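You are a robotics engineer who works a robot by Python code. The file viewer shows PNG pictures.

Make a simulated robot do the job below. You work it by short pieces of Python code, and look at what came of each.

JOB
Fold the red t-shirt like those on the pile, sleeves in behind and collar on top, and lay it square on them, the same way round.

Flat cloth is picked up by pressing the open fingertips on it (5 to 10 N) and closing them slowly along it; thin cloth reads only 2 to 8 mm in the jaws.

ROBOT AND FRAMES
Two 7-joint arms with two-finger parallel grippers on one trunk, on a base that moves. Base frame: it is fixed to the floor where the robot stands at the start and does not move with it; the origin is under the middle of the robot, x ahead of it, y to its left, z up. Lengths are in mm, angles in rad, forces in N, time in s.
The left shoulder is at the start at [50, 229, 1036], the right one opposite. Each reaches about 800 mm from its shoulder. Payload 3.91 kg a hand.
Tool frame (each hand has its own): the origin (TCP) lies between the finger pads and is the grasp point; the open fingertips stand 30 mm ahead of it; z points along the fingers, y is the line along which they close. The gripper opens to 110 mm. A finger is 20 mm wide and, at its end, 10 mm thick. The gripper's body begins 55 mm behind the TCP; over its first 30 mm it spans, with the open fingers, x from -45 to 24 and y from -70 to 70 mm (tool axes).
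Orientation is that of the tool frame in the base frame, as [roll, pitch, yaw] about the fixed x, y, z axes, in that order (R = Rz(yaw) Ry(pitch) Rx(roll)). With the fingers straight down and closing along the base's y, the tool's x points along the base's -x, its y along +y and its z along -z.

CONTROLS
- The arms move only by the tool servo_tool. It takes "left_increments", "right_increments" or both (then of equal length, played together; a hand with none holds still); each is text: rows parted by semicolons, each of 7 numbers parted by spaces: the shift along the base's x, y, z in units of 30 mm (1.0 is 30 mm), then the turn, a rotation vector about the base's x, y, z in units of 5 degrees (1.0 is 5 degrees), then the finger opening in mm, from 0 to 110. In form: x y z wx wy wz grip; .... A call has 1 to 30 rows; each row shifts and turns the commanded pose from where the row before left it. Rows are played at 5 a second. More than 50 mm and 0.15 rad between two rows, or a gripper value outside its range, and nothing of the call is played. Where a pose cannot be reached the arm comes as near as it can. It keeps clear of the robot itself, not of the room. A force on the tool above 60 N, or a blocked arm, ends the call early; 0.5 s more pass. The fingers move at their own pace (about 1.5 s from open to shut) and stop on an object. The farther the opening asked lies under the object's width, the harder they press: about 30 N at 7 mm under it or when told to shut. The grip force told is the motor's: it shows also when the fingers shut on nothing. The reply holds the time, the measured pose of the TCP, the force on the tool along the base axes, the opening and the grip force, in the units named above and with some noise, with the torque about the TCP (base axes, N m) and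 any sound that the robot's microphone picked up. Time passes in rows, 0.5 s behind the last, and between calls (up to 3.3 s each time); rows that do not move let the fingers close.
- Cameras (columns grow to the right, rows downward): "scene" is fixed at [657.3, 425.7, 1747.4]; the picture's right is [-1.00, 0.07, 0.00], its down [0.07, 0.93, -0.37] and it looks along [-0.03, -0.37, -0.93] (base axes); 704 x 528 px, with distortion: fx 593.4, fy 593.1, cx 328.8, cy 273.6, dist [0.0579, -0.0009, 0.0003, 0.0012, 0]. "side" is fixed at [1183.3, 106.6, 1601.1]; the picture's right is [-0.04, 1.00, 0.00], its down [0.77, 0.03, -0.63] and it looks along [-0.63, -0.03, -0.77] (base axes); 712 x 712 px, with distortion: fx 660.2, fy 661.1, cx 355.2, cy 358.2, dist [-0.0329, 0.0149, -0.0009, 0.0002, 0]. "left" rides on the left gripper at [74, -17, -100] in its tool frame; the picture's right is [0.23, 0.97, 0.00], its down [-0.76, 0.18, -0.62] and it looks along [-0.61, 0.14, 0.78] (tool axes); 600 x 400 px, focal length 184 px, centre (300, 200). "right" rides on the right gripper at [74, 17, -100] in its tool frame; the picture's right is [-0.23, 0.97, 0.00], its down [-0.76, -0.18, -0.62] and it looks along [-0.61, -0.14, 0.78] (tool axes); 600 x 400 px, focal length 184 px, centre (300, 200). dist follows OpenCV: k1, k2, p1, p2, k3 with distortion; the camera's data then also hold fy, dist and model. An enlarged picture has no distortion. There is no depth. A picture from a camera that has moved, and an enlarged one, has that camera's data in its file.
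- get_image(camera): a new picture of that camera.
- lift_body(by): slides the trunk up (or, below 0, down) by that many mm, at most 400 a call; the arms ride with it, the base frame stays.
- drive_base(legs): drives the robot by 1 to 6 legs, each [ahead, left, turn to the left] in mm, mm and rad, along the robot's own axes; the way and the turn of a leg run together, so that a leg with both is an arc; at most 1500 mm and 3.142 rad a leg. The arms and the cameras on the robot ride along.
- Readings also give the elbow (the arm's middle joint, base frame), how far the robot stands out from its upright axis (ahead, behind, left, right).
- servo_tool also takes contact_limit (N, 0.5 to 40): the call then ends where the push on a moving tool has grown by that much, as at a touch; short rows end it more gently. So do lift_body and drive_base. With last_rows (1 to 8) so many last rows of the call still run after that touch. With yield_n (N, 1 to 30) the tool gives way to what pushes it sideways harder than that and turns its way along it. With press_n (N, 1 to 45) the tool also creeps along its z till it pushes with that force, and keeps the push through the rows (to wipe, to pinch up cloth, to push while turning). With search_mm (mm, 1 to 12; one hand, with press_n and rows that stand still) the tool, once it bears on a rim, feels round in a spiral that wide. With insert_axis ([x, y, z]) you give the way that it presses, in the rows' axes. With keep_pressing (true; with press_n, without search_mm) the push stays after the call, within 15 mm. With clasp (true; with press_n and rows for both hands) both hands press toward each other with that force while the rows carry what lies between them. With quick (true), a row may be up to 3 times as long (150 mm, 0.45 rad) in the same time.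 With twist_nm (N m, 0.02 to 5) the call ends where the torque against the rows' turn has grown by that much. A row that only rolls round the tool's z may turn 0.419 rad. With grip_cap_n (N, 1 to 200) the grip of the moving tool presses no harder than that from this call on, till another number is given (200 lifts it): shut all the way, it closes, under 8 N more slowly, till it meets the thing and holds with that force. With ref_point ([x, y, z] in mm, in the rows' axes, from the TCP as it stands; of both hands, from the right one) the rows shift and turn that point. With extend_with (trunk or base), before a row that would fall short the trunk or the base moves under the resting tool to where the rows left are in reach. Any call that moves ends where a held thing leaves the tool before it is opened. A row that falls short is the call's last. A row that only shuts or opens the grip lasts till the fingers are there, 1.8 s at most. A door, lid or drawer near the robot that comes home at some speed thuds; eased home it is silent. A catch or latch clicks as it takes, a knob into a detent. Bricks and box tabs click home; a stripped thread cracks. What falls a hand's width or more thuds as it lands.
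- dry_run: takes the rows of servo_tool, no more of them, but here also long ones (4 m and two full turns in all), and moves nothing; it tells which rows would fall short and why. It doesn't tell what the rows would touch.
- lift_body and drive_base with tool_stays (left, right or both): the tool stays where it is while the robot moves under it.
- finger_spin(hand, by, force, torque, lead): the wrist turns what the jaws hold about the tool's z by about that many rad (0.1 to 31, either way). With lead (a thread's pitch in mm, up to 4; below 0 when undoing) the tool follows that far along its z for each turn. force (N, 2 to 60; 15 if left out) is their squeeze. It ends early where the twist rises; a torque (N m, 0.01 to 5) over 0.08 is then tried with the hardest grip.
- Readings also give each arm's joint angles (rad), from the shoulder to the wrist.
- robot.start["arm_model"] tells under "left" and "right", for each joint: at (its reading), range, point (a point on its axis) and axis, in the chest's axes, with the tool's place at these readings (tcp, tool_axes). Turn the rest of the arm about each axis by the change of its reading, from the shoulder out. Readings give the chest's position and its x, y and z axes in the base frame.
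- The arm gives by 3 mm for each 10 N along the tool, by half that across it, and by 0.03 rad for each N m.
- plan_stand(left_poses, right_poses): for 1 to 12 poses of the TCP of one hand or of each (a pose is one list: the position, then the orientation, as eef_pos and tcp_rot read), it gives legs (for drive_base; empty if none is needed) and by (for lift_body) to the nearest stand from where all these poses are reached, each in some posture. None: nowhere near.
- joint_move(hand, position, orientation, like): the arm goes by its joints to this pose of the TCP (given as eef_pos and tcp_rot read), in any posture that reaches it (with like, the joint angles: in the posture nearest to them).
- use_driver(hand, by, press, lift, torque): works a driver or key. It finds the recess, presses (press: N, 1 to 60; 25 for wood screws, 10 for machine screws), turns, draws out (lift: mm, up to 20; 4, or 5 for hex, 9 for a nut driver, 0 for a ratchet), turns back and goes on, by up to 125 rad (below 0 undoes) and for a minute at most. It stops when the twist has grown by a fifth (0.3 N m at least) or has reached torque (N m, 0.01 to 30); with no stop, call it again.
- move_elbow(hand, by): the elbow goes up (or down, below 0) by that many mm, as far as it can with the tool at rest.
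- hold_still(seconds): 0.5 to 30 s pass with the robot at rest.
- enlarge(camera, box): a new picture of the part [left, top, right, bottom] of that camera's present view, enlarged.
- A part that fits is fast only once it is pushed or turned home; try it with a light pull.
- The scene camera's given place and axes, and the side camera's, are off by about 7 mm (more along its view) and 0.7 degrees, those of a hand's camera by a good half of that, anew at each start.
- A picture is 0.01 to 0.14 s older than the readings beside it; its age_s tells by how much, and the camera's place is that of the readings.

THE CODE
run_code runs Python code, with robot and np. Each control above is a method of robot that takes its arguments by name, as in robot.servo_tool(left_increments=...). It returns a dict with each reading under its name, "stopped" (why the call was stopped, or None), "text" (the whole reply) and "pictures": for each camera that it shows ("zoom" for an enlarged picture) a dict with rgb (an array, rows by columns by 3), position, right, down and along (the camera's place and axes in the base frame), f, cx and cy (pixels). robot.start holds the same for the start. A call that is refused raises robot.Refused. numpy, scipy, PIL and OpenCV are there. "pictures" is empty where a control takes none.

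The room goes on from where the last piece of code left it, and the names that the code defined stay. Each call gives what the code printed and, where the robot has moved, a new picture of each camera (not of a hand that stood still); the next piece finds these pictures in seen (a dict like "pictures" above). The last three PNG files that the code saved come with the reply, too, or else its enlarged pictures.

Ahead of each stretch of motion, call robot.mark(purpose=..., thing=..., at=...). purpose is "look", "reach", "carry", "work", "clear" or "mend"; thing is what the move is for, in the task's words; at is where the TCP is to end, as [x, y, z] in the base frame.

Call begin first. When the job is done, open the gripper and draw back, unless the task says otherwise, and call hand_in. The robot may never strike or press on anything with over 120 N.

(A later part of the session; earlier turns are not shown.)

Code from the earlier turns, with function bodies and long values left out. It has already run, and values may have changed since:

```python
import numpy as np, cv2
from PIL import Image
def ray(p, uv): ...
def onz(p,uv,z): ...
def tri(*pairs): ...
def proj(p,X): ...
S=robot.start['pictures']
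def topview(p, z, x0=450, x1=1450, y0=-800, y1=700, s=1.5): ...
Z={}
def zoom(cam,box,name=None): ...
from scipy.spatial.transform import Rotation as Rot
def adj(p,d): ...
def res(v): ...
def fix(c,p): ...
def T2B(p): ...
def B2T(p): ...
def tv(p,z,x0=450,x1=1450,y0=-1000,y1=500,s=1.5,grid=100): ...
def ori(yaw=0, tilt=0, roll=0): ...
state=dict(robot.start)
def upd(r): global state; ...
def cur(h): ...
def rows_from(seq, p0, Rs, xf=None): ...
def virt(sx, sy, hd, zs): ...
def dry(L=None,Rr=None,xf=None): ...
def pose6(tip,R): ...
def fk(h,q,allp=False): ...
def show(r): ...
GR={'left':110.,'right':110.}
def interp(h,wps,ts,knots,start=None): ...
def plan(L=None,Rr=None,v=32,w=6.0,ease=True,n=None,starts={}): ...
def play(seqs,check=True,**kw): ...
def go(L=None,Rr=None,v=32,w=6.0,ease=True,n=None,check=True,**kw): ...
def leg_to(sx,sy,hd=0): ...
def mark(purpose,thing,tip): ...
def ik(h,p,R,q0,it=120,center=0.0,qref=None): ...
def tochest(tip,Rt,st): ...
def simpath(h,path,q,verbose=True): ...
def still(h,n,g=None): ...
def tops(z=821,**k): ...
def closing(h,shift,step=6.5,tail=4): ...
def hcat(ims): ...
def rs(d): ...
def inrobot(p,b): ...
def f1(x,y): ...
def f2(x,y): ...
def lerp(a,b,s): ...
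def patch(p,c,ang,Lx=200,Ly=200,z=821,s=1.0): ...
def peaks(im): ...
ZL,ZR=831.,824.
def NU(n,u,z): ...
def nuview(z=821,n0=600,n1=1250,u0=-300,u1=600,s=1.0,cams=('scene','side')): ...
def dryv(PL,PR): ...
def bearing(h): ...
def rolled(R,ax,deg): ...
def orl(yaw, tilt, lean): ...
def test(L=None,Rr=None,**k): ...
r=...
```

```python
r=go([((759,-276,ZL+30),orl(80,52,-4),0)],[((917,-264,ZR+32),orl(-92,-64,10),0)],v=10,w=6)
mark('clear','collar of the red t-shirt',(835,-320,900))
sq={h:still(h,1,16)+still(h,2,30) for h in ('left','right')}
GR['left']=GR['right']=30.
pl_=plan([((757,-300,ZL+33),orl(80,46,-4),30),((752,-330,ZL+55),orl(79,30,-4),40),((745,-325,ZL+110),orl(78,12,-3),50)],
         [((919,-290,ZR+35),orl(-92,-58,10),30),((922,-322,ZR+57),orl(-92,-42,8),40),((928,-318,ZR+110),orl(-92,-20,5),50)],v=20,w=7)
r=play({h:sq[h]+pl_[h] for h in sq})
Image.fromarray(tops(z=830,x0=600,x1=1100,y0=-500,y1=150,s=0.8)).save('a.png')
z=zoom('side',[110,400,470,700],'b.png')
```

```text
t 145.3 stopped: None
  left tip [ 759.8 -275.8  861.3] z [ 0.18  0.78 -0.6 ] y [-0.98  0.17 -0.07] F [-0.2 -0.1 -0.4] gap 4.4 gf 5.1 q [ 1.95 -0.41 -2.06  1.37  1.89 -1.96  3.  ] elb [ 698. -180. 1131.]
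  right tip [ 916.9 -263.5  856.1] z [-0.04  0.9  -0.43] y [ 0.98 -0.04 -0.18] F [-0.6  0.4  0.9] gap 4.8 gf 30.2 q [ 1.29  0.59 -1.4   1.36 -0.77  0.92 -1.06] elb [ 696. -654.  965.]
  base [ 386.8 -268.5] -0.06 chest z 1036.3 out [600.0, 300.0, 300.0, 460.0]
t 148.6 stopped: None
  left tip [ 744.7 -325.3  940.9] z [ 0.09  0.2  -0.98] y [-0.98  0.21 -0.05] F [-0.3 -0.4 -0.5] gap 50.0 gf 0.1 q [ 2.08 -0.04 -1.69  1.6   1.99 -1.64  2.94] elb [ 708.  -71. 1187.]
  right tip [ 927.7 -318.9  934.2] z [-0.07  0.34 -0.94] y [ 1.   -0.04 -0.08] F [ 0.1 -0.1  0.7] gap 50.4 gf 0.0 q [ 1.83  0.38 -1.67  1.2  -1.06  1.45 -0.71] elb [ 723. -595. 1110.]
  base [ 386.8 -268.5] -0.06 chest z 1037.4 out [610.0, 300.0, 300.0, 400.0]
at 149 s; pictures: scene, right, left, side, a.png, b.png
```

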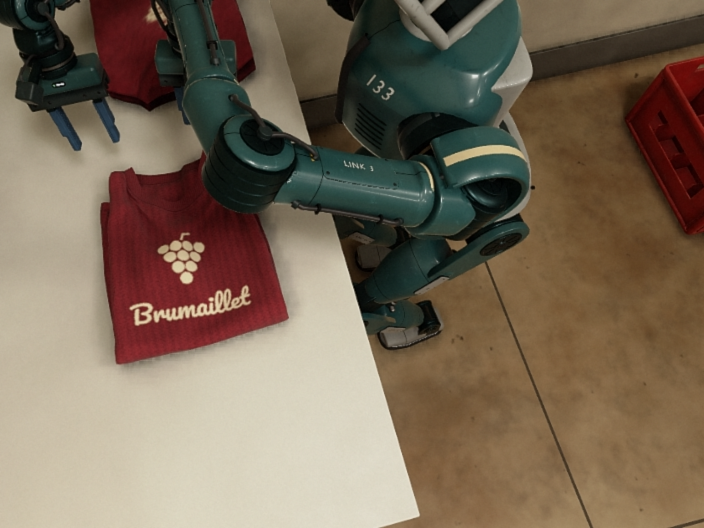

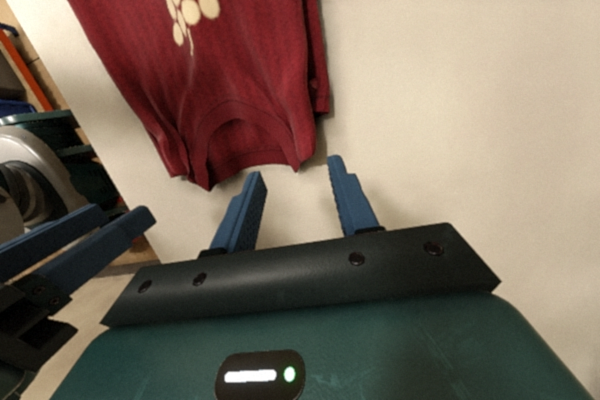

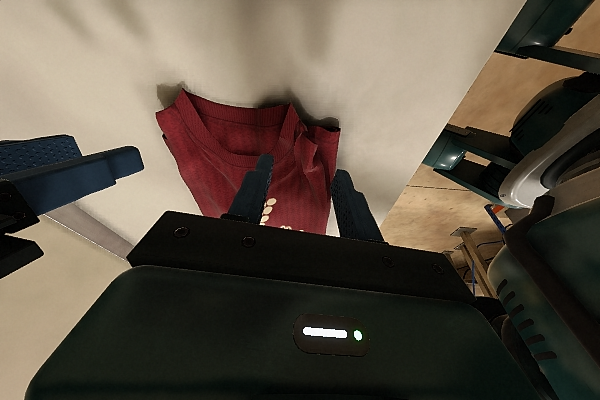

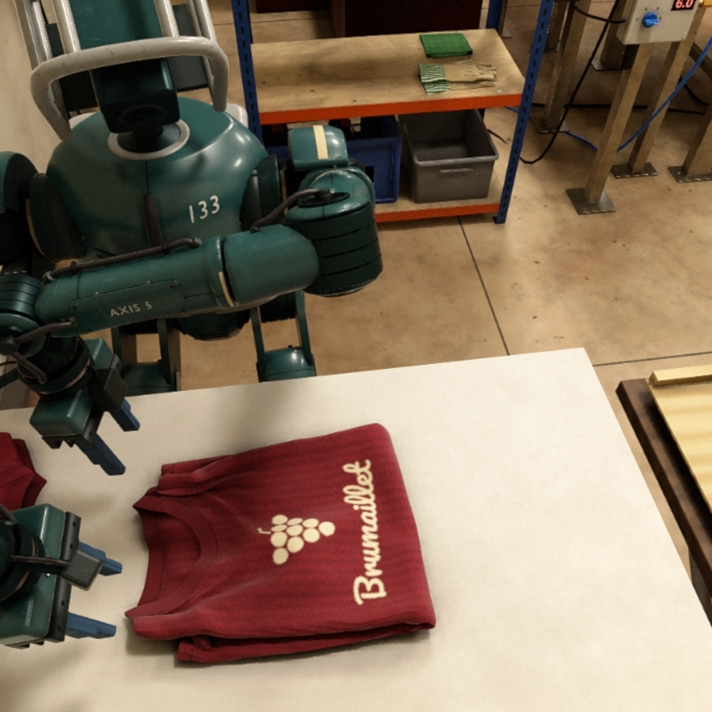

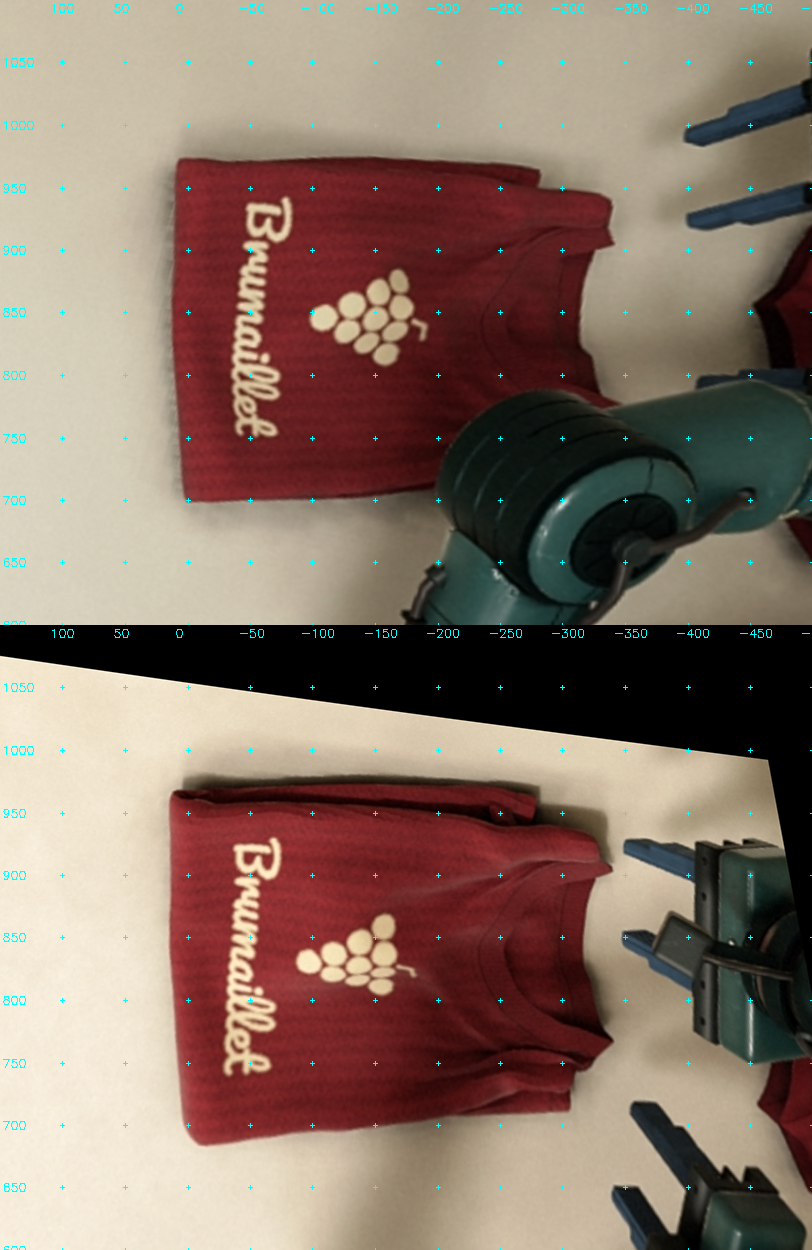

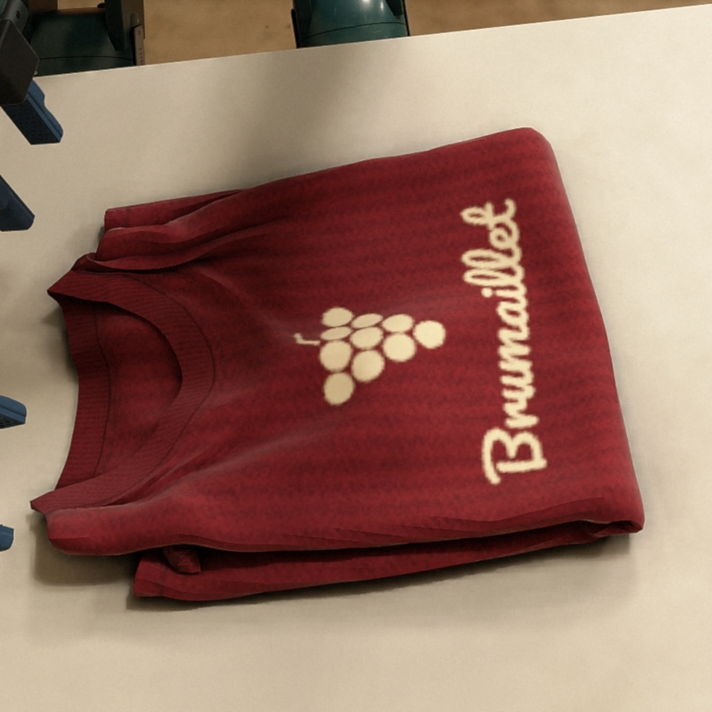

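```python
V3=dict(seen);sc=fix('scene',seen['scene']);sd=fix('side',seen['side'])
Z['s6']=zoom('scene',[80,150,320,380]);Z['d6']=zoom('side',[110,400,470,700])
Image.fromarray(Z['s6']['rgb']).save('a.png')
for n,a,b in (('grape tip',(187.5,278),(326,528)),('stalk',(189,234),(260,531)),('far collar tip',(133,168),(125,614)),('far fold corner',(116,363),(435,626))):
    x,e=tri((sc,a),(sd,b));print(n,B2T(x).round(0),e)
print('crate',B2T(onz(sc,(625,118),280)).round(0),B2T(onz(sc,(690,235),0)).round(0),'shelf',B2T(onz(sd,(500,221),0)).round(0),B2T(onz(fix('side',S['side']),(252,255),0)).round(0))
def rz(a): return Rot.from_euler('z',a,degrees=True).as_matrix()
E=(387,-268,0,1036);G=(130,-100,0,1036);G2=(50,-100,0,1036);F=(400,-230,-45,1150)
def edge(yaw,pitch,side):
    # fingers along the heading, pitched down; jaws close vertically; camera on the left (+1) or right (-1)
    z=np.array([np.cos(np.radians(pitch)),0,-np.sin(np.radians(pitch))]);x=np.array([0,side,0.]);return rz(yaw)@np.stack([x,np.cross(z,x),z],1)
PL=[('press',(742,-238,840),orl(80,0,-3),E),('45',(725,-120,840),rz(-45)@orl(80,0,-3),E),('90',(760,-5,840),rz(-90)@orl(80,0,-3),E),('back',(760,-5,840),rz(-90)@orl(80,0,-3),G),('tow',(598,-5,840),rz(-90)@orl(80,0,-3),G),('up',(560,30,900),ori(20,30),G2),('grasp',(574,-10,830),edge(0,12,1),G2),('lift',(690,-10,1170),edge(0,12,1),(50,-100,0,1150)),('td',(875,-800,1170),edge(-90,15,1),F),('lay',(875,-547,875),edge(-90,22,1),F)]
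PR=[('press',(935,-215,835),orl(-92,0,3),E),('45',(880,-240,835),rz(-45)@orl(-92,0,3),E),('90',(783,-198,835),rz(-90)@orl(-92,0,3),E),('back',(783,-198,835),rz(-90)@orl(-92,0,3),G),('tow',(620,-198,835),rz(-90)@orl(-92,0,3),G),('up',(560,-230,900),ori(-160,-30),G2),('grasp',(574,-190,825),edge(0,12,-1),G2),('lift',(690,-190,1170),edge(0,12,-1),(50,-100,0,1150)),('td',(695,-800,1170),edge(-90,15,-1),F),('lay',(695,-547,870),edge(-90,22,-1),F)]
for h,PP in (('left',PL),('right',PR)):
    print(h);simpath(h,PP,np.array(state[h+'_joint angles']))
dryv(PL,PR)
```

```text
grape tip [841. -97. 852.] [0.2, 0.2]
stalk [ 828. -179.  841.] [1.2, 1.2]
far collar tip [ 903. -341.  825.] [0.5, 0.5]
far fold corner [970.  11. 843.] [0.2, 0.2]
crate [-412. -536.  280.] [-634. -225.    0.] shelf [-686.  701.    0.] [-621. -232.   -0.]
left
  press    [ 2.11  0.3  -2.02  2.03  1.89 -1.12  2.95] err 0 0.00 elb [ 700.   34. 1183.]
  45       [ 1.96  0.82 -1.9   2.28  1.71 -1.33  2.02] err 0 0.00 elb [ 648.  176. 1114.]
  90       [ 1.85  1.18 -1.81  2.14  1.7  -1.49  0.78] err 0 0.00 elb [ 570.  240. 1069.]
  back     [ 1.66  0.09 -1.72  0.62  1.79 -1.53  0.34] err 0 0.00 elb [ 490.  138. 1060.]
  tow      [ 1.78  0.53 -1.77  1.68  1.76 -1.41  0.95] err 0 0.00 elb [ 453.  268. 1089.]
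  up       [ 1.97  0.54 -1.86  1.91  1.35 -1.45  1.72] err 0 0.00 elb [ 356.  272. 1138.]
  grasp    [ 1.55  0.46 -2.14  2.11 -0.08 -1.62  0.5 ] err 0 0.00 elb [ 385.  252. 1020.]
  lift     [ 1.84  0.54 -1.68  1.82  0.44 -1.27 -0.03] err 0 0.00 elb [ 367.  271. 1220.]
  td       [ 1.72  0.19 -1.59  0.93  1.81 -0.36 -1.7 ] err 0 0.00 elb [ 841. -290. 1196.]
  lay      [ 1.01  0.94 -1.47  1.78  0.49 -0.15 -0.86] err 0 0.00 elb [ 886.  -56. 1045.]
right
  press    [ 1.7  -0.15 -1.8   0.75 -1.26  1.53 -0.67] err 0 0.00 elb [ 739. -432. 1071.]
  45       [ 1.77  0.1  -1.8   1.27 -1.27  1.41  0.37] err 0 0.00 elb [ 742. -508. 1092.]
  90       [ 1.83  0.08 -1.79  1.62 -1.32  1.32  1.52] err 0 0.00 elb [ 739. -502. 1110.]
  back     [ 1.59 -0.25 -1.74  0.03 -1.35  1.6   0.17] err 47 0.15 elb [ 475. -232. 1039.]
  tow      [-1.15 -0.4  -2.5   0.03 -2.14  0.77 -3.  ] err 1129 1.89 elb [ -83. -197.  937.]
  up       [ 1.8   0.8  -1.66  1.99  1.34 -1.23 -2.24] err 0 0.00 elb [ 325. -538. 1086.]
  grasp    [ 0.82  0.59 -1.37  2.11 -0.43 -1.45 -0.12] err 0 0.00 elb [ 299. -484.  855.]
  lift     [ 1.34  0.45 -1.07  1.82  0.19 -1.42 -0.48] err 0 0.00 elb [ 381. -448. 1093.]
  td       [ 1.46  0.3  -1.18  1.58  0.   -2.01 -0.27] err 14 0.07 elb [ 433. -693. 1124.]
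  lay      [ 0.21 -0.35 -0.92  1.5  -1.29 -1.84 -0.26] err 0 0.00 elb [ 409. -391.  873.]
right hand would fall short: row 4, 7, 8, 9, 10 (row 4: the arm is stretched; short by 6.0 mm and 0.0 rad; the last pose is in reach with the trunk moved by 150.0 mm; with extend_with the robot looks for a place from which the rows are in reach)
at 149 s; pictures: scene, side, a.png
```

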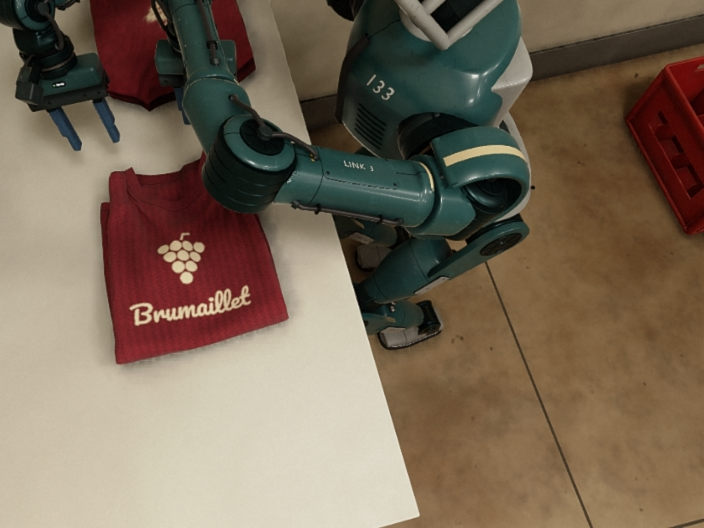

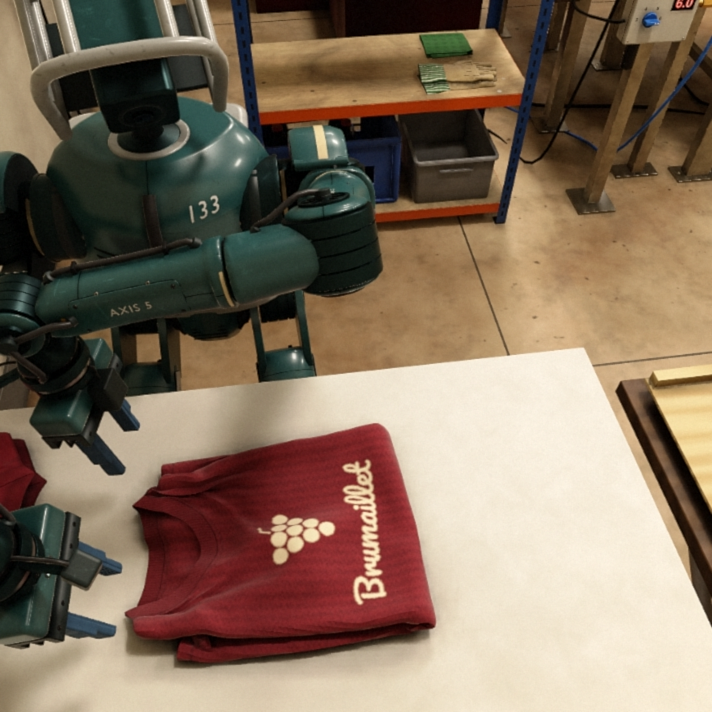

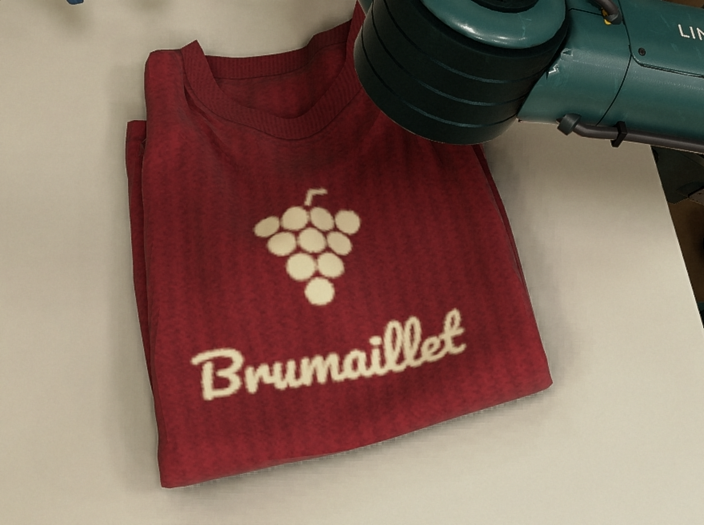

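```python
def chain(G2,Fs,Fl,yl,yr,sl,sr,pt,pl_,zt=1150):
    Gu=(*G2[:3],zt)
    PL=[('90',(760,-5,840),rz(-90)@orl(80,0,-3),E),('tow',(598,-5,840),rz(-90)@orl(80,0,-3),(200,-100,0,1036)),('up',(560,30,900),ori(0,30),G2),('grasp',(574,-10,830),edge(yl,12,sl),G2),('lift',(690,-10,1170),edge(yl,pt,sl),Gu),('td',(875,-800,1170),edge(yl-90,pt,sl),Fs),('lay',(875,-547,875),edge(yl-90,pl_,sl),Fl)]
    PR=[('90',(783,-198,835),rz(-90)@orl(-92,0,3),E),('tow',(620,-198,835),rz(-90)@orl(-92,0,3),(200,-100,0,1036)),('up',(560,-230,900),ori(-170,-30),G2),('grasp',(574,-190,825),edge(yr,12,sr),G2),('lift',(690,-190,1170),edge(yr,pt,sr),Gu),('td',(695,-800,1170),edge(yr-90,pt,sr),Fs),('lay',(695,-547,870),edge(yr-90,pl_,sr),Fl)]
    return PL,PR
for yr in (20,35):
  for sr in (-1,1):
    for Fs in ((400,-230,-45,1150),(400,-250,-55,1200)):
      print(yr,sr,Fs,end=' -> ')
      PL,PR=chain((50,-100,0,1036),Fs,Fs,0,yr,1,sr,25,28)
      dryv(PL,PR)
```

```text
20 -1 (400, -230, -45, 1150) -> right hand would fall short: row 4, 5, 7 (row 4: the arm would meet the robot's body; short by 17.0 mm and 0.297 rad; another posture of the arm reaches the last pose; with extend_with the robot looks for a place from which the rows are in reach)
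20 -1 (400, -250, -55, 1200) -> right hand would fall short: row 4, 5, 7 (row 4: the arm would meet the robot's body; short by 17.0 mm and 0.297 rad; another posture of the arm reaches the last pose; with extend_with the robot looks for a place from which the rows are in reach)
20 1 (400, -230, -45, 1150) -> right hand would fall short: row 4, 5 (row 4: joint 3, 5 at its end (1 is at the shoulder); short by 34.0 mm and 0.611 rad; another posture of the arm reaches the last pose; with extend_with the robot looks for a place from which the rows are in reach)
20 1 (400, -250, -55, 1200) -> right hand would fall short: row 4, 5 (row 4: joint 3, 5 at its end (1 is at the shoulder); short by 34.0 mm and 0.611 rad; the last pose is in reach with the trunk moved by -50.0 mm; with extend_with the robot looks for a place from which the rows are in reach)
35 -1 (400, -230, -45, 1150) -> right hand would fall short: row 7 (row 7: joint 5, 7 at its end (1 is at the shoulder); short by 222.0 mm and 0.035 rad; another posture of the arm reaches the last pose; with extend_with the robot looks for a place from which the rows are in reach)
35 -1 (400, -250, -55, 1200) -> right hand would fall short: row 7 (row 7: joint 5, 7 at its end (1 is at the shoulder); short by 270.0 mm and 0.035 rad; another posture of the arm reaches the last pose; with extend_with the robot looks for a place from which the rows are in reach)
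35 1 (400, -230, -45, 1150) -> right hand would fall short: row 4, 5 (row 4: joint 5 at its end (1 is at the shoulder); short by 43.0 mm and 0.873 rad; another posture of the arm reaches the last pose; with extend_with the robot looks for a place from which the rows are in reach)
35 1 (400, -250, -55, 1200) -> right hand would fall short: row 4, 5 (row 4: joint 5 at its end (1 is at the shoulder); short by 43.0 mm and 0.873 rad; another posture of the arm reaches the last pose; with extend_with the robot looks for a place from which the rows are in reach)
at 149 s; pictures: scene, side
```

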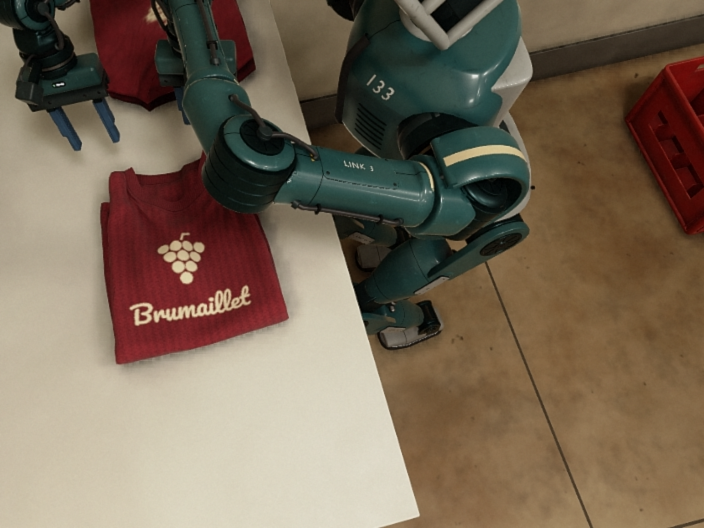

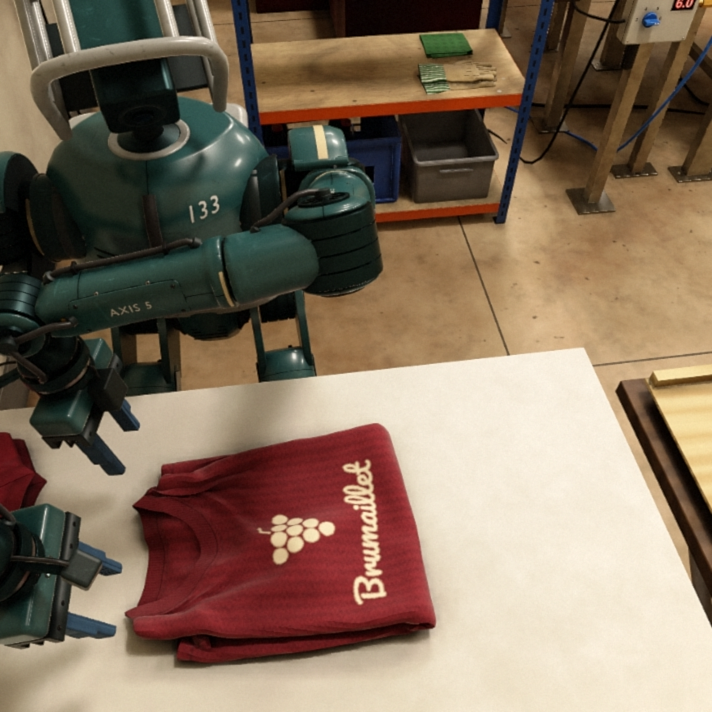

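```python
def edge2(yaw,pitch,off,side):
    return rz(yaw)@Rot.from_euler('y',pitch,degrees=True).as_matrix()@edge(off,0,side)
G2=(60,-130,0,1036);Gu=(60,-130,0,1150)
for Fs in ((400,-220,-50,1150),):
  PL=[('grasp',(574,-10,830),edge2(0,10,-5,1),G2),('lift',(680,-10,1170),edge2(0,20,-5,1),Gu),('rot',(875,-640,1210),edge2(-70,20,-5,1),Fs),('td',(875,-800,1170),edge2(-90,20,-5,1),Fs),('mid',(875,-670,1010),edge2(-90,22,-5,1),Fs),('lay',(875,-547,875),edge2(-90,24,-5,1),Fs),('out',(875,-450,900),edge2(-90,24,-5,1),Fs)]
  PR=[('grasp',(574,-190,825),edge2(0,10,30,-1),G2),('lift',(680,-190,1170),edge2(0,20,30,-1),Gu),('rot',(705,-700,1210),edge2(-70,20,30,-1),Fs),('td',(695,-800,1170),edge2(-90,20,30,-1),Fs),('mid',(695,-670,1010),edge2(-90,22,30,-1),Fs),('lay',(695,-547,870),edge2(-90,24,30,-1),Fs),('out',(680,-450,895),edge2(-90,24,30,-1),Fs)]
  print('left');simpath('left',PL,np.array([1.55,0.46,-2.14,2.11,-0.08,-1.62,0.5]))
  print('right');simpath('right',PR,np.array([1.3,0.7,-1.7,2.0,0.2,-1.0,-0.2]))
```

```text
left
  grasp    [ 1.34  0.73 -1.97  2.2  -0.34 -1.45  0.32] err 0 0.00 elb [346. 291. 972.]
  lift     [ 1.8   0.7  -1.54  1.9   0.65 -1.2  -0.24] err 0 0.00 elb [ 354.  282. 1208.]
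  rot      [ 1.81  0.75 -1.45  1.78  0.99 -0.85 -0.69] err 0 0.00 elb [ 908. -162. 1209.]
  td       [ 1.63  0.25 -1.3   0.87  1.72 -0.63 -1.84] err 0 0.00 elb [ 849. -306. 1173.]
  mid      [ 1.36  0.74 -1.44  1.57  1.36 -0.36 -1.47] err 0 0.00 elb [ 909. -167. 1101.]
  lay      [ 1.06  1.04 -1.53  1.78  1.21 -0.09 -1.51] err 0 0.00 elb [ 903.  -64. 1066.]
  out      [ 1.52  1.34 -2.09  2.03  0.94  0.08 -1.2 ] err 0 0.00 elb [ 892.   13. 1136.]
right
  grasp    [ 0.98  0.85 -1.55  2.12 -0.5  -0.76  0.15] err 0 0.00 elb [ 292. -580.  914.]
  lift     [ 1.77  0.75 -1.55  1.83  0.85 -0.68 -0.43] err 0 0.00 elb [ 346. -555. 1198.]
  rot      [ 1.87  0.67 -1.47  2.05  0.7  -1.28 -0.07] err 0 0.00 elb [ 277. -706. 1226.]
  td       [ 1.81  0.61 -1.59  1.84  0.53 -1.41  0.06] err 0 0.00 elb [ 298. -707. 1211.]
  mid      [ 1.6   0.38 -1.83  2.07  0.29 -1.74  0.51] err 0 0.00 elb [ 373. -694. 1153.]
  lay      [ 1.19  0.06 -1.97  1.9   0.01 -1.97  0.67] err 0 0.00 elb [ 441. -624. 1028.]
  out      [ 0.12 -0.12 -1.31  1.92 -1.12 -1.67 -0.27] err 0 0.00 elb [ 327. -400.  847.]
at 149 s; pictures: none, as the robot has not moved
```

```python
mark('reach','both sides of the folded red t-shirt',(748,-244,840))
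r=go([((747,-262,905),orl(78,4,-3),44),((748,-244,852),orl(80,0,-3),44)],[((931,-240,900),orl(-92,-7,4),44),((932,-215,846),orl(-92,0,3),44)],v=24)
if r and not r['stopped']:
    r=play({h:still(h,7) for h in ('left','right')},check=False,press_n=4,keep_pressing=True)
    bearing('left');bearing('right')
z=zoom('side',[110,400,470,700],'b.png')
```

```text
t 151.0 stopped: None
  left tip [ 747.8 -244.1  851.4] z [ 0.05  0.01 -1.  ] y [-0.98  0.17 -0.05] F [-0.3 -0.3 -0.2] gap 45.6 gf 0.1 q [ 1.92  0.35 -1.81  1.99  1.78 -1.35  2.98] elb [ 719.   48. 1135.]
  right tip [ 932.1 -214.   845.5] z [-0.06  0.   -1.  ] y [ 1.   -0.03 -0.06] F [-0.4  0.2  0.3] gap 44.0 gf 0.1 q [ 1.73 -0.15 -1.83  0.75 -1.21  1.53 -0.67] elb [ 737. -431. 1080.]
  base [ 386.8 -268.5] -0.06 chest z 1036.9 out [610.0, 300.0, 380.0, 300.0]
t 153.1 stopped: None
  left tip [ 748.2 -244.2  840.5] z [ 0.05  0.01 -1.  ] y [-0.98  0.17 -0.05] F [-0.3 -0.2  0.1] gap 42.4 gf 0.0 q [ 1.9   0.35 -1.83  2.    1.76 -1.33  2.99] elb [ 720.   47. 1129.]
  right tip [ 932.  -215.3  836.6] z [-0.06  0.01 -1.  ] y [ 1.   -0.03 -0.06] F [-0.4  0.1  0.6] gap 44.0 gf 0.0 q [ 1.72 -0.15 -1.83  0.76 -1.22  1.52 -0.66] elb [ 739. -434. 1076.]
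  base [ 386.8 -268.5] -0.06 chest z 1036.9 out [610.0, 300.0, 380.0, 300.0]
left F [-0.3 -0.2  0.1] centre of push from tip middle [784. 454.   0.] along tool y -693.0
right F [-0.4  0.1  0.6] centre of push from tip middle [90.  0.  0.] along tool y 90.0
at 153 s; pictures: scene, right, left, side, b.png
```

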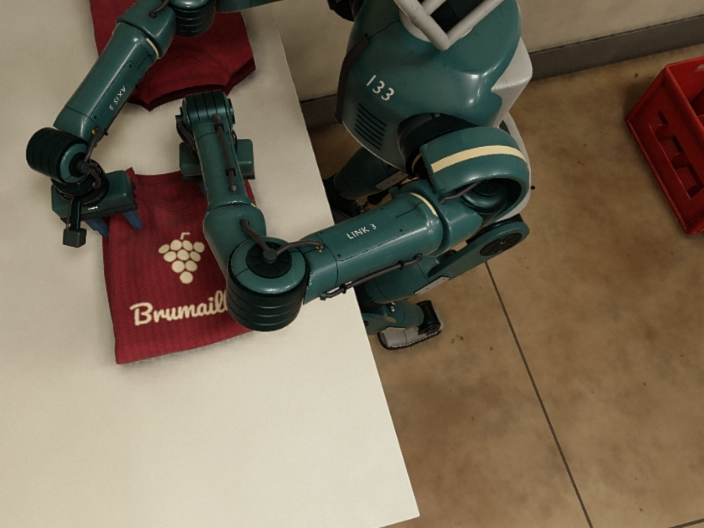

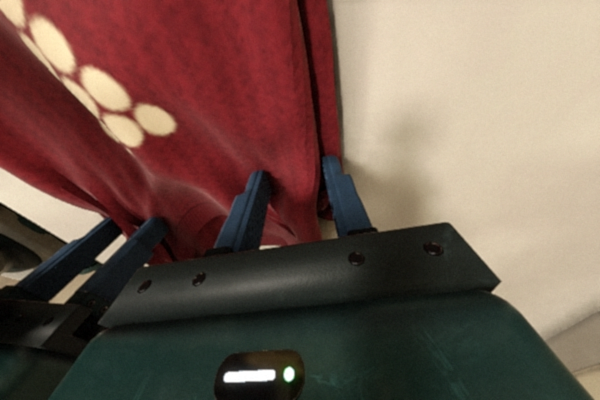

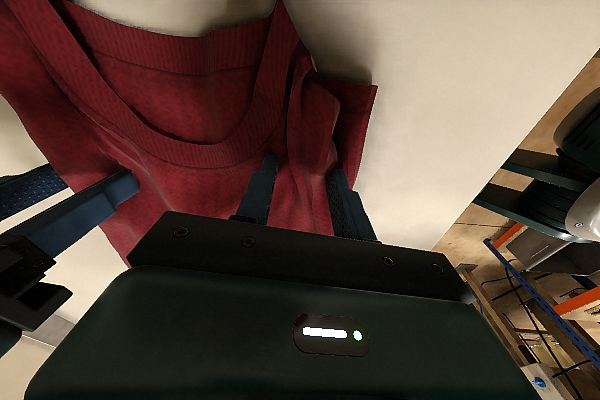

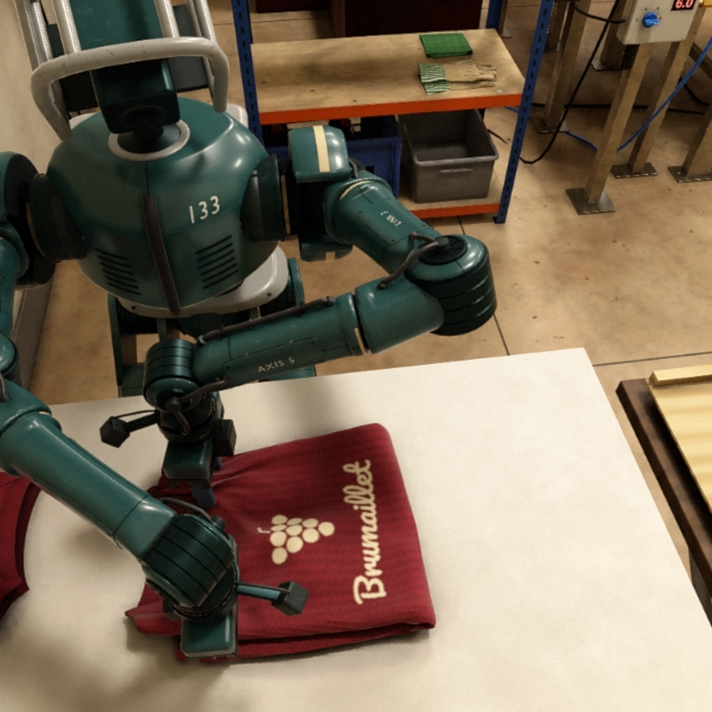

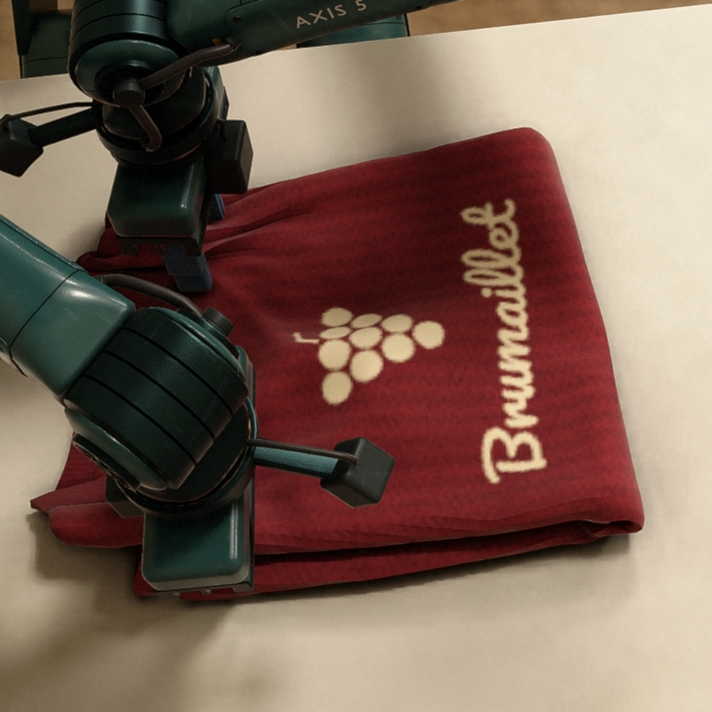

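```python
r=play({h:still(h,10) for h in ('left','right')},check=False,press_n=5,keep_pressing=True)
bearing('left');bearing('right')
```

```text
t 155.7 stopped: None
  left tip [ 748.4 -244.2  832.6] z [ 0.05  0.   -1.  ] y [-0.98  0.17 -0.05] F [ 0.2 -0.3  4.7] gap 42.4 gf 0.0 q [ 1.89  0.34 -1.84  2.    1.74 -1.32  3.  ] elb [ 722.   46. 1125.]
  right tip [ 931.2 -214.8  828.4] z [-0.06  0.01 -1.  ] y [ 1.   -0.03 -0.06] F [-0.2 -0.2  3.3] gap 44.0 gf 0.1 q [ 1.7  -0.15 -1.84  0.76 -1.22  1.5  -0.66] elb [ 739. -434. 1072.]
  base [ 386.8 -268.5] -0.06 chest z 1037.0 out [610.0, 300.0, 380.0, 300.0]
left F [ 0.2 -0.3  4.7] centre of push from tip middle [-14.  11.   0.] along tool y 16.0
right F [-0.2 -0.2  3.3] centre of push from tip middle [-22.  12.   0.] along tool y -22.0
at 156 s; pictures: scene, right, left, side
```

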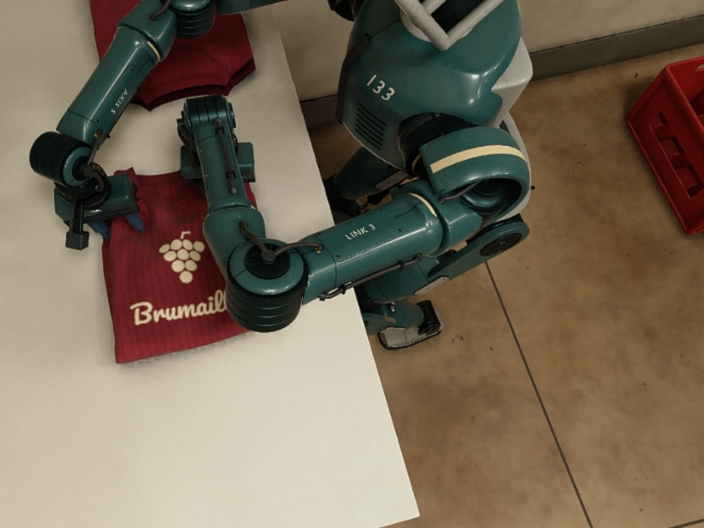

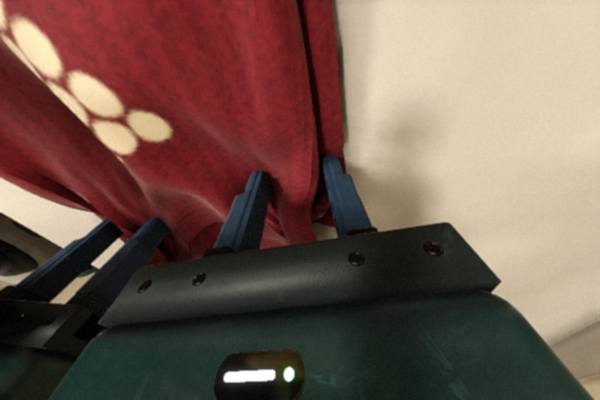

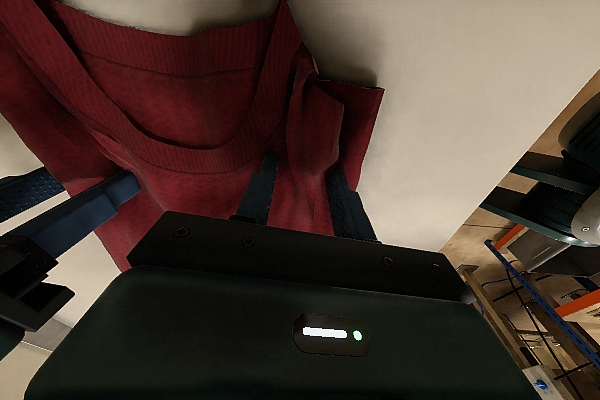

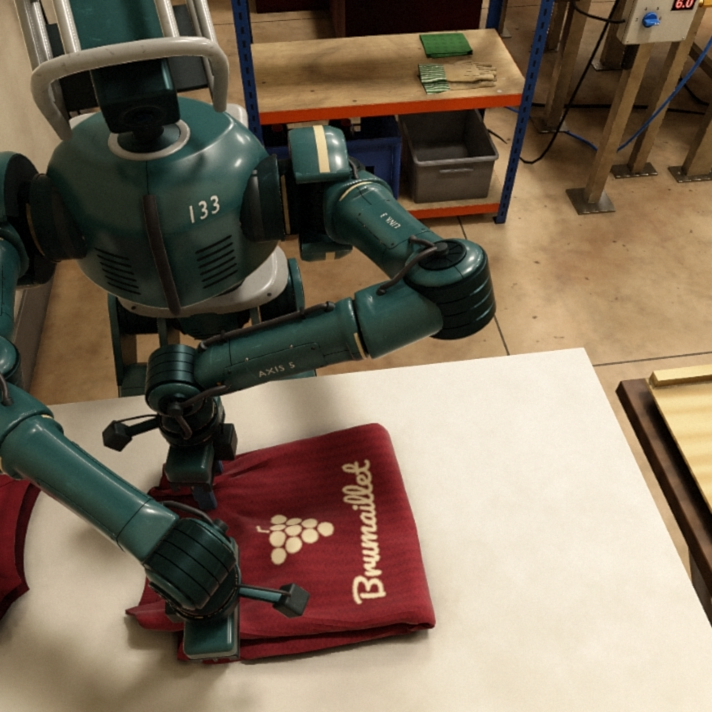

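```python
mark('work','turn the folded red t-shirt on the table',(755,-120,835))
def swing(deg,P,n,shift=(0,0,0)):
    sp=np.ones(n);sp[0]=sp[-1]=0.4;sp[1]=sp[-2]=0.8;s=np.cumsum(sp)/sp.sum();out={}
    for h in ('left','right'):
        p,R=cur(h);c=np.array([P[0],P[1],p[2]])
        out[h]=[(c+rz(deg*a)@(p-c)+np.array(shift)*a,rz(deg*a)@R,GR[h]) for a in s]
    return out
r=play(swing(-22,(850,-130),8),press_n=4,keep_pressing=True)
Image.fromarray(tops(z=830,x0=600,x1=1100,y0=-500,y1=150,s=0.8)).save('a.png')
```

```text
t 158.3 stopped: None
  left tip [ 714.  -198.5  831.6] z [ 0.05 -0.02 -1.  ] y [-0.85  0.53 -0.05] F [-0.2 -1.4  4.7] gap 44.8 gf 0.1 q [ 1.89  0.52 -1.83  2.22  1.69 -1.32  2.66] elb [ 703.   99. 1119.]
  right tip [ 893.6 -238.7  826.8] z [-0.05  0.02 -1.  ] y [ 0.91 -0.41 -0.05] F [0.6 0.8 2.8] gap 44.0 gf 0.0 q [ 1.77  0.04 -1.86  1.16 -1.22  1.4  -0.1 ] elb [ 743. -492. 1092.]
  base [ 386.8 -268.5] -0.06 chest z 1036.9 out [590.0, 300.0, 440.0, 300.0]
at 159 s; pictures: scene, right, left, side, a.png
```

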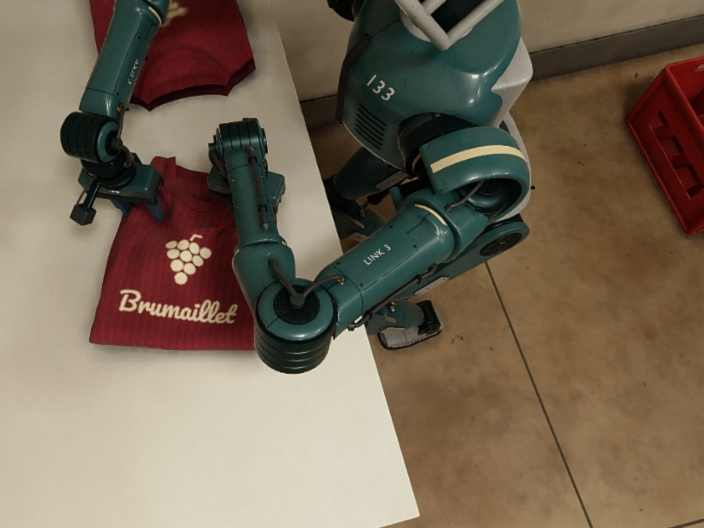

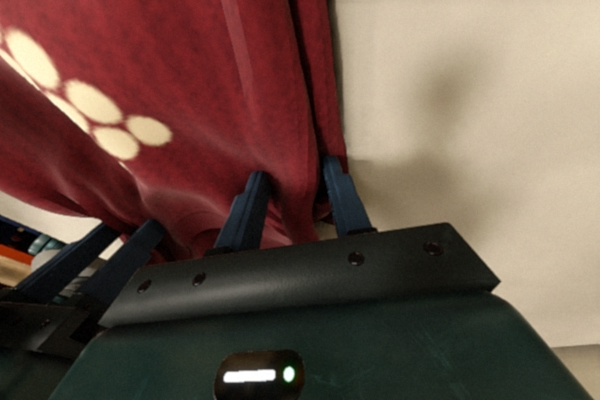

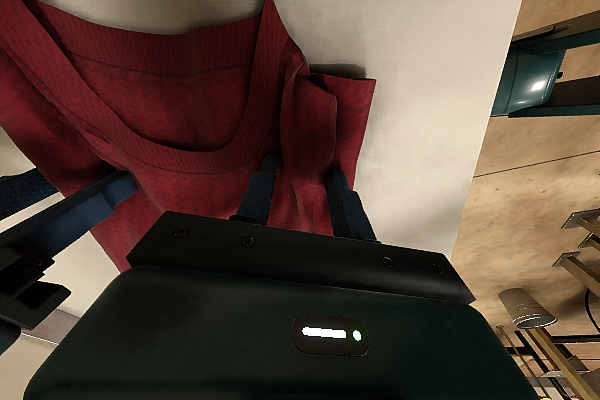

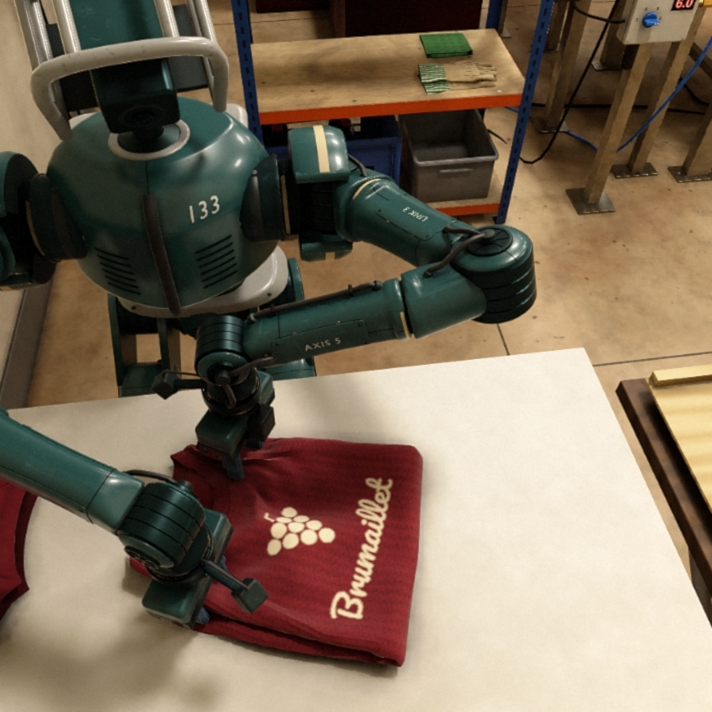

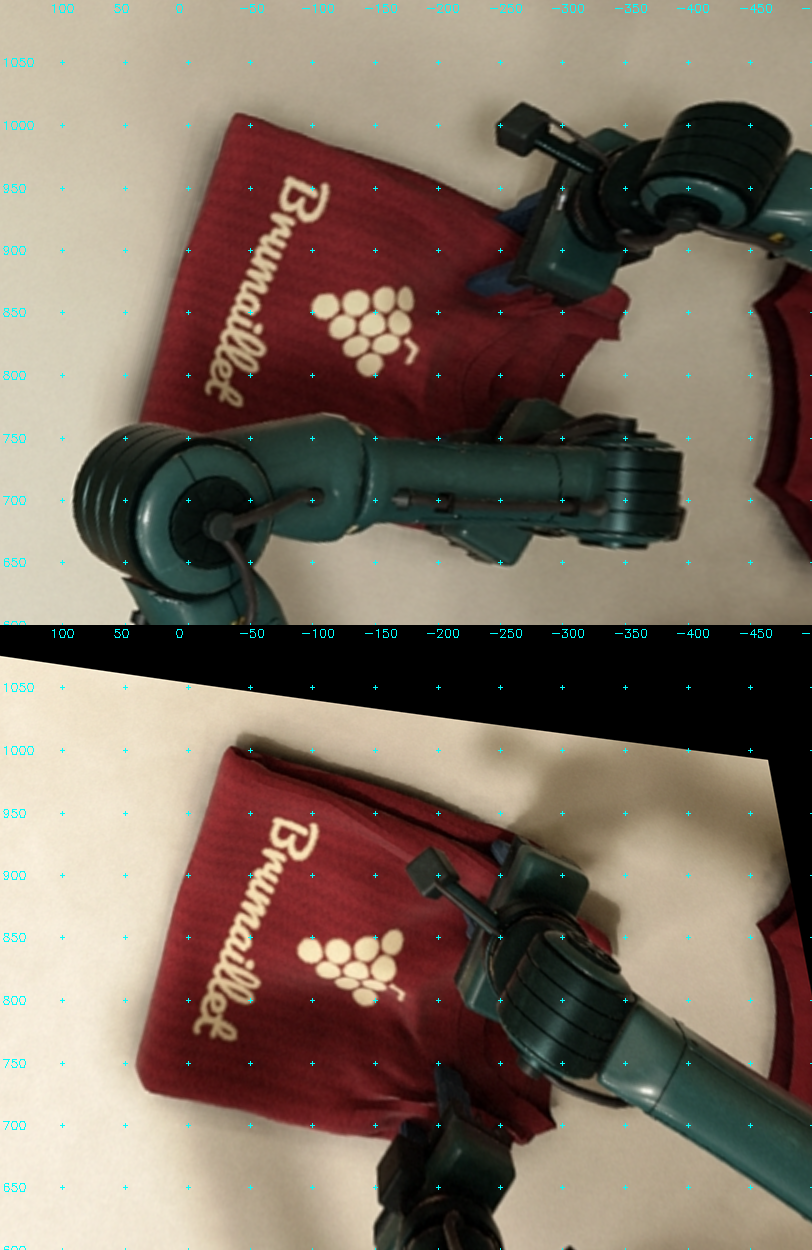

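```python
r=show(robot.drive_base(legs=[leg_to(282,-155,0)],tool_stays='both'))
if not r['stopped']:
    r=play(swing(-66,(785,-80),20),press_n=4,keep_pressing=True)
Image.fromarray(tops(z=830,x0=450,x1=1050,y0=-450,y1=150,s=0.9)).save('a.png')
```

```text
t 163.5 stopped: None
  left tip [ 714.3 -199.9  832.3] z [ 0.05 -0.02 -1.  ] y [-0.85  0.53 -0.05] F [-0.4 -0.8  3.9] gap 44.0 gf 0.0 q [ 1.8   0.13 -1.79  1.58  1.75 -1.36  2.43] elb [ 636.   93. 1102.]
  right tip [ 893.8 -239.5  826.9] z [-0.05  0.02 -1.  ] y [ 0.91 -0.4  -0.05] F [-0.4  1.3  4.7] gap 44.0 gf 0.0 q [ 1.68  0.08 -1.86  0.67 -1.23  1.52 -0.59] elb [ 643. -390. 1066.]
  base [ 287.  -157.9] 0.17 chest z 1036.4 out [690.0, 300.0, 310.0, 310.0]
t 168.2 stopped: None
  left tip [647.5 -64.5 832.4] z [ 0.01 -0.06 -1.  ] y [ 0.14  0.99 -0.06] F [-0.4 -3.1  5.6] gap 44.0 gf 0.1 q [ 1.77  0.64 -1.74  2.1   1.69 -1.39  1.3 ] elb [ 589.  242. 1086.]
  right tip [ 683.3 -244.9  826. ] z [-0.    0.06 -1.  ] y [ 0.   -1.   -0.06] F [0.6 1.  3.7] gap 44.4 gf 0.2 q [ 1.93  0.55 -1.96  1.96 -1.33  1.23  1.31] elb [ 592. -532. 1127.]
  base [ 287.  -157.9] 0.17 chest z 1036.4 out [500.0, 300.0, 460.0, 440.0]
at 169 s; pictures: scene, right, left, side, a.png
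```

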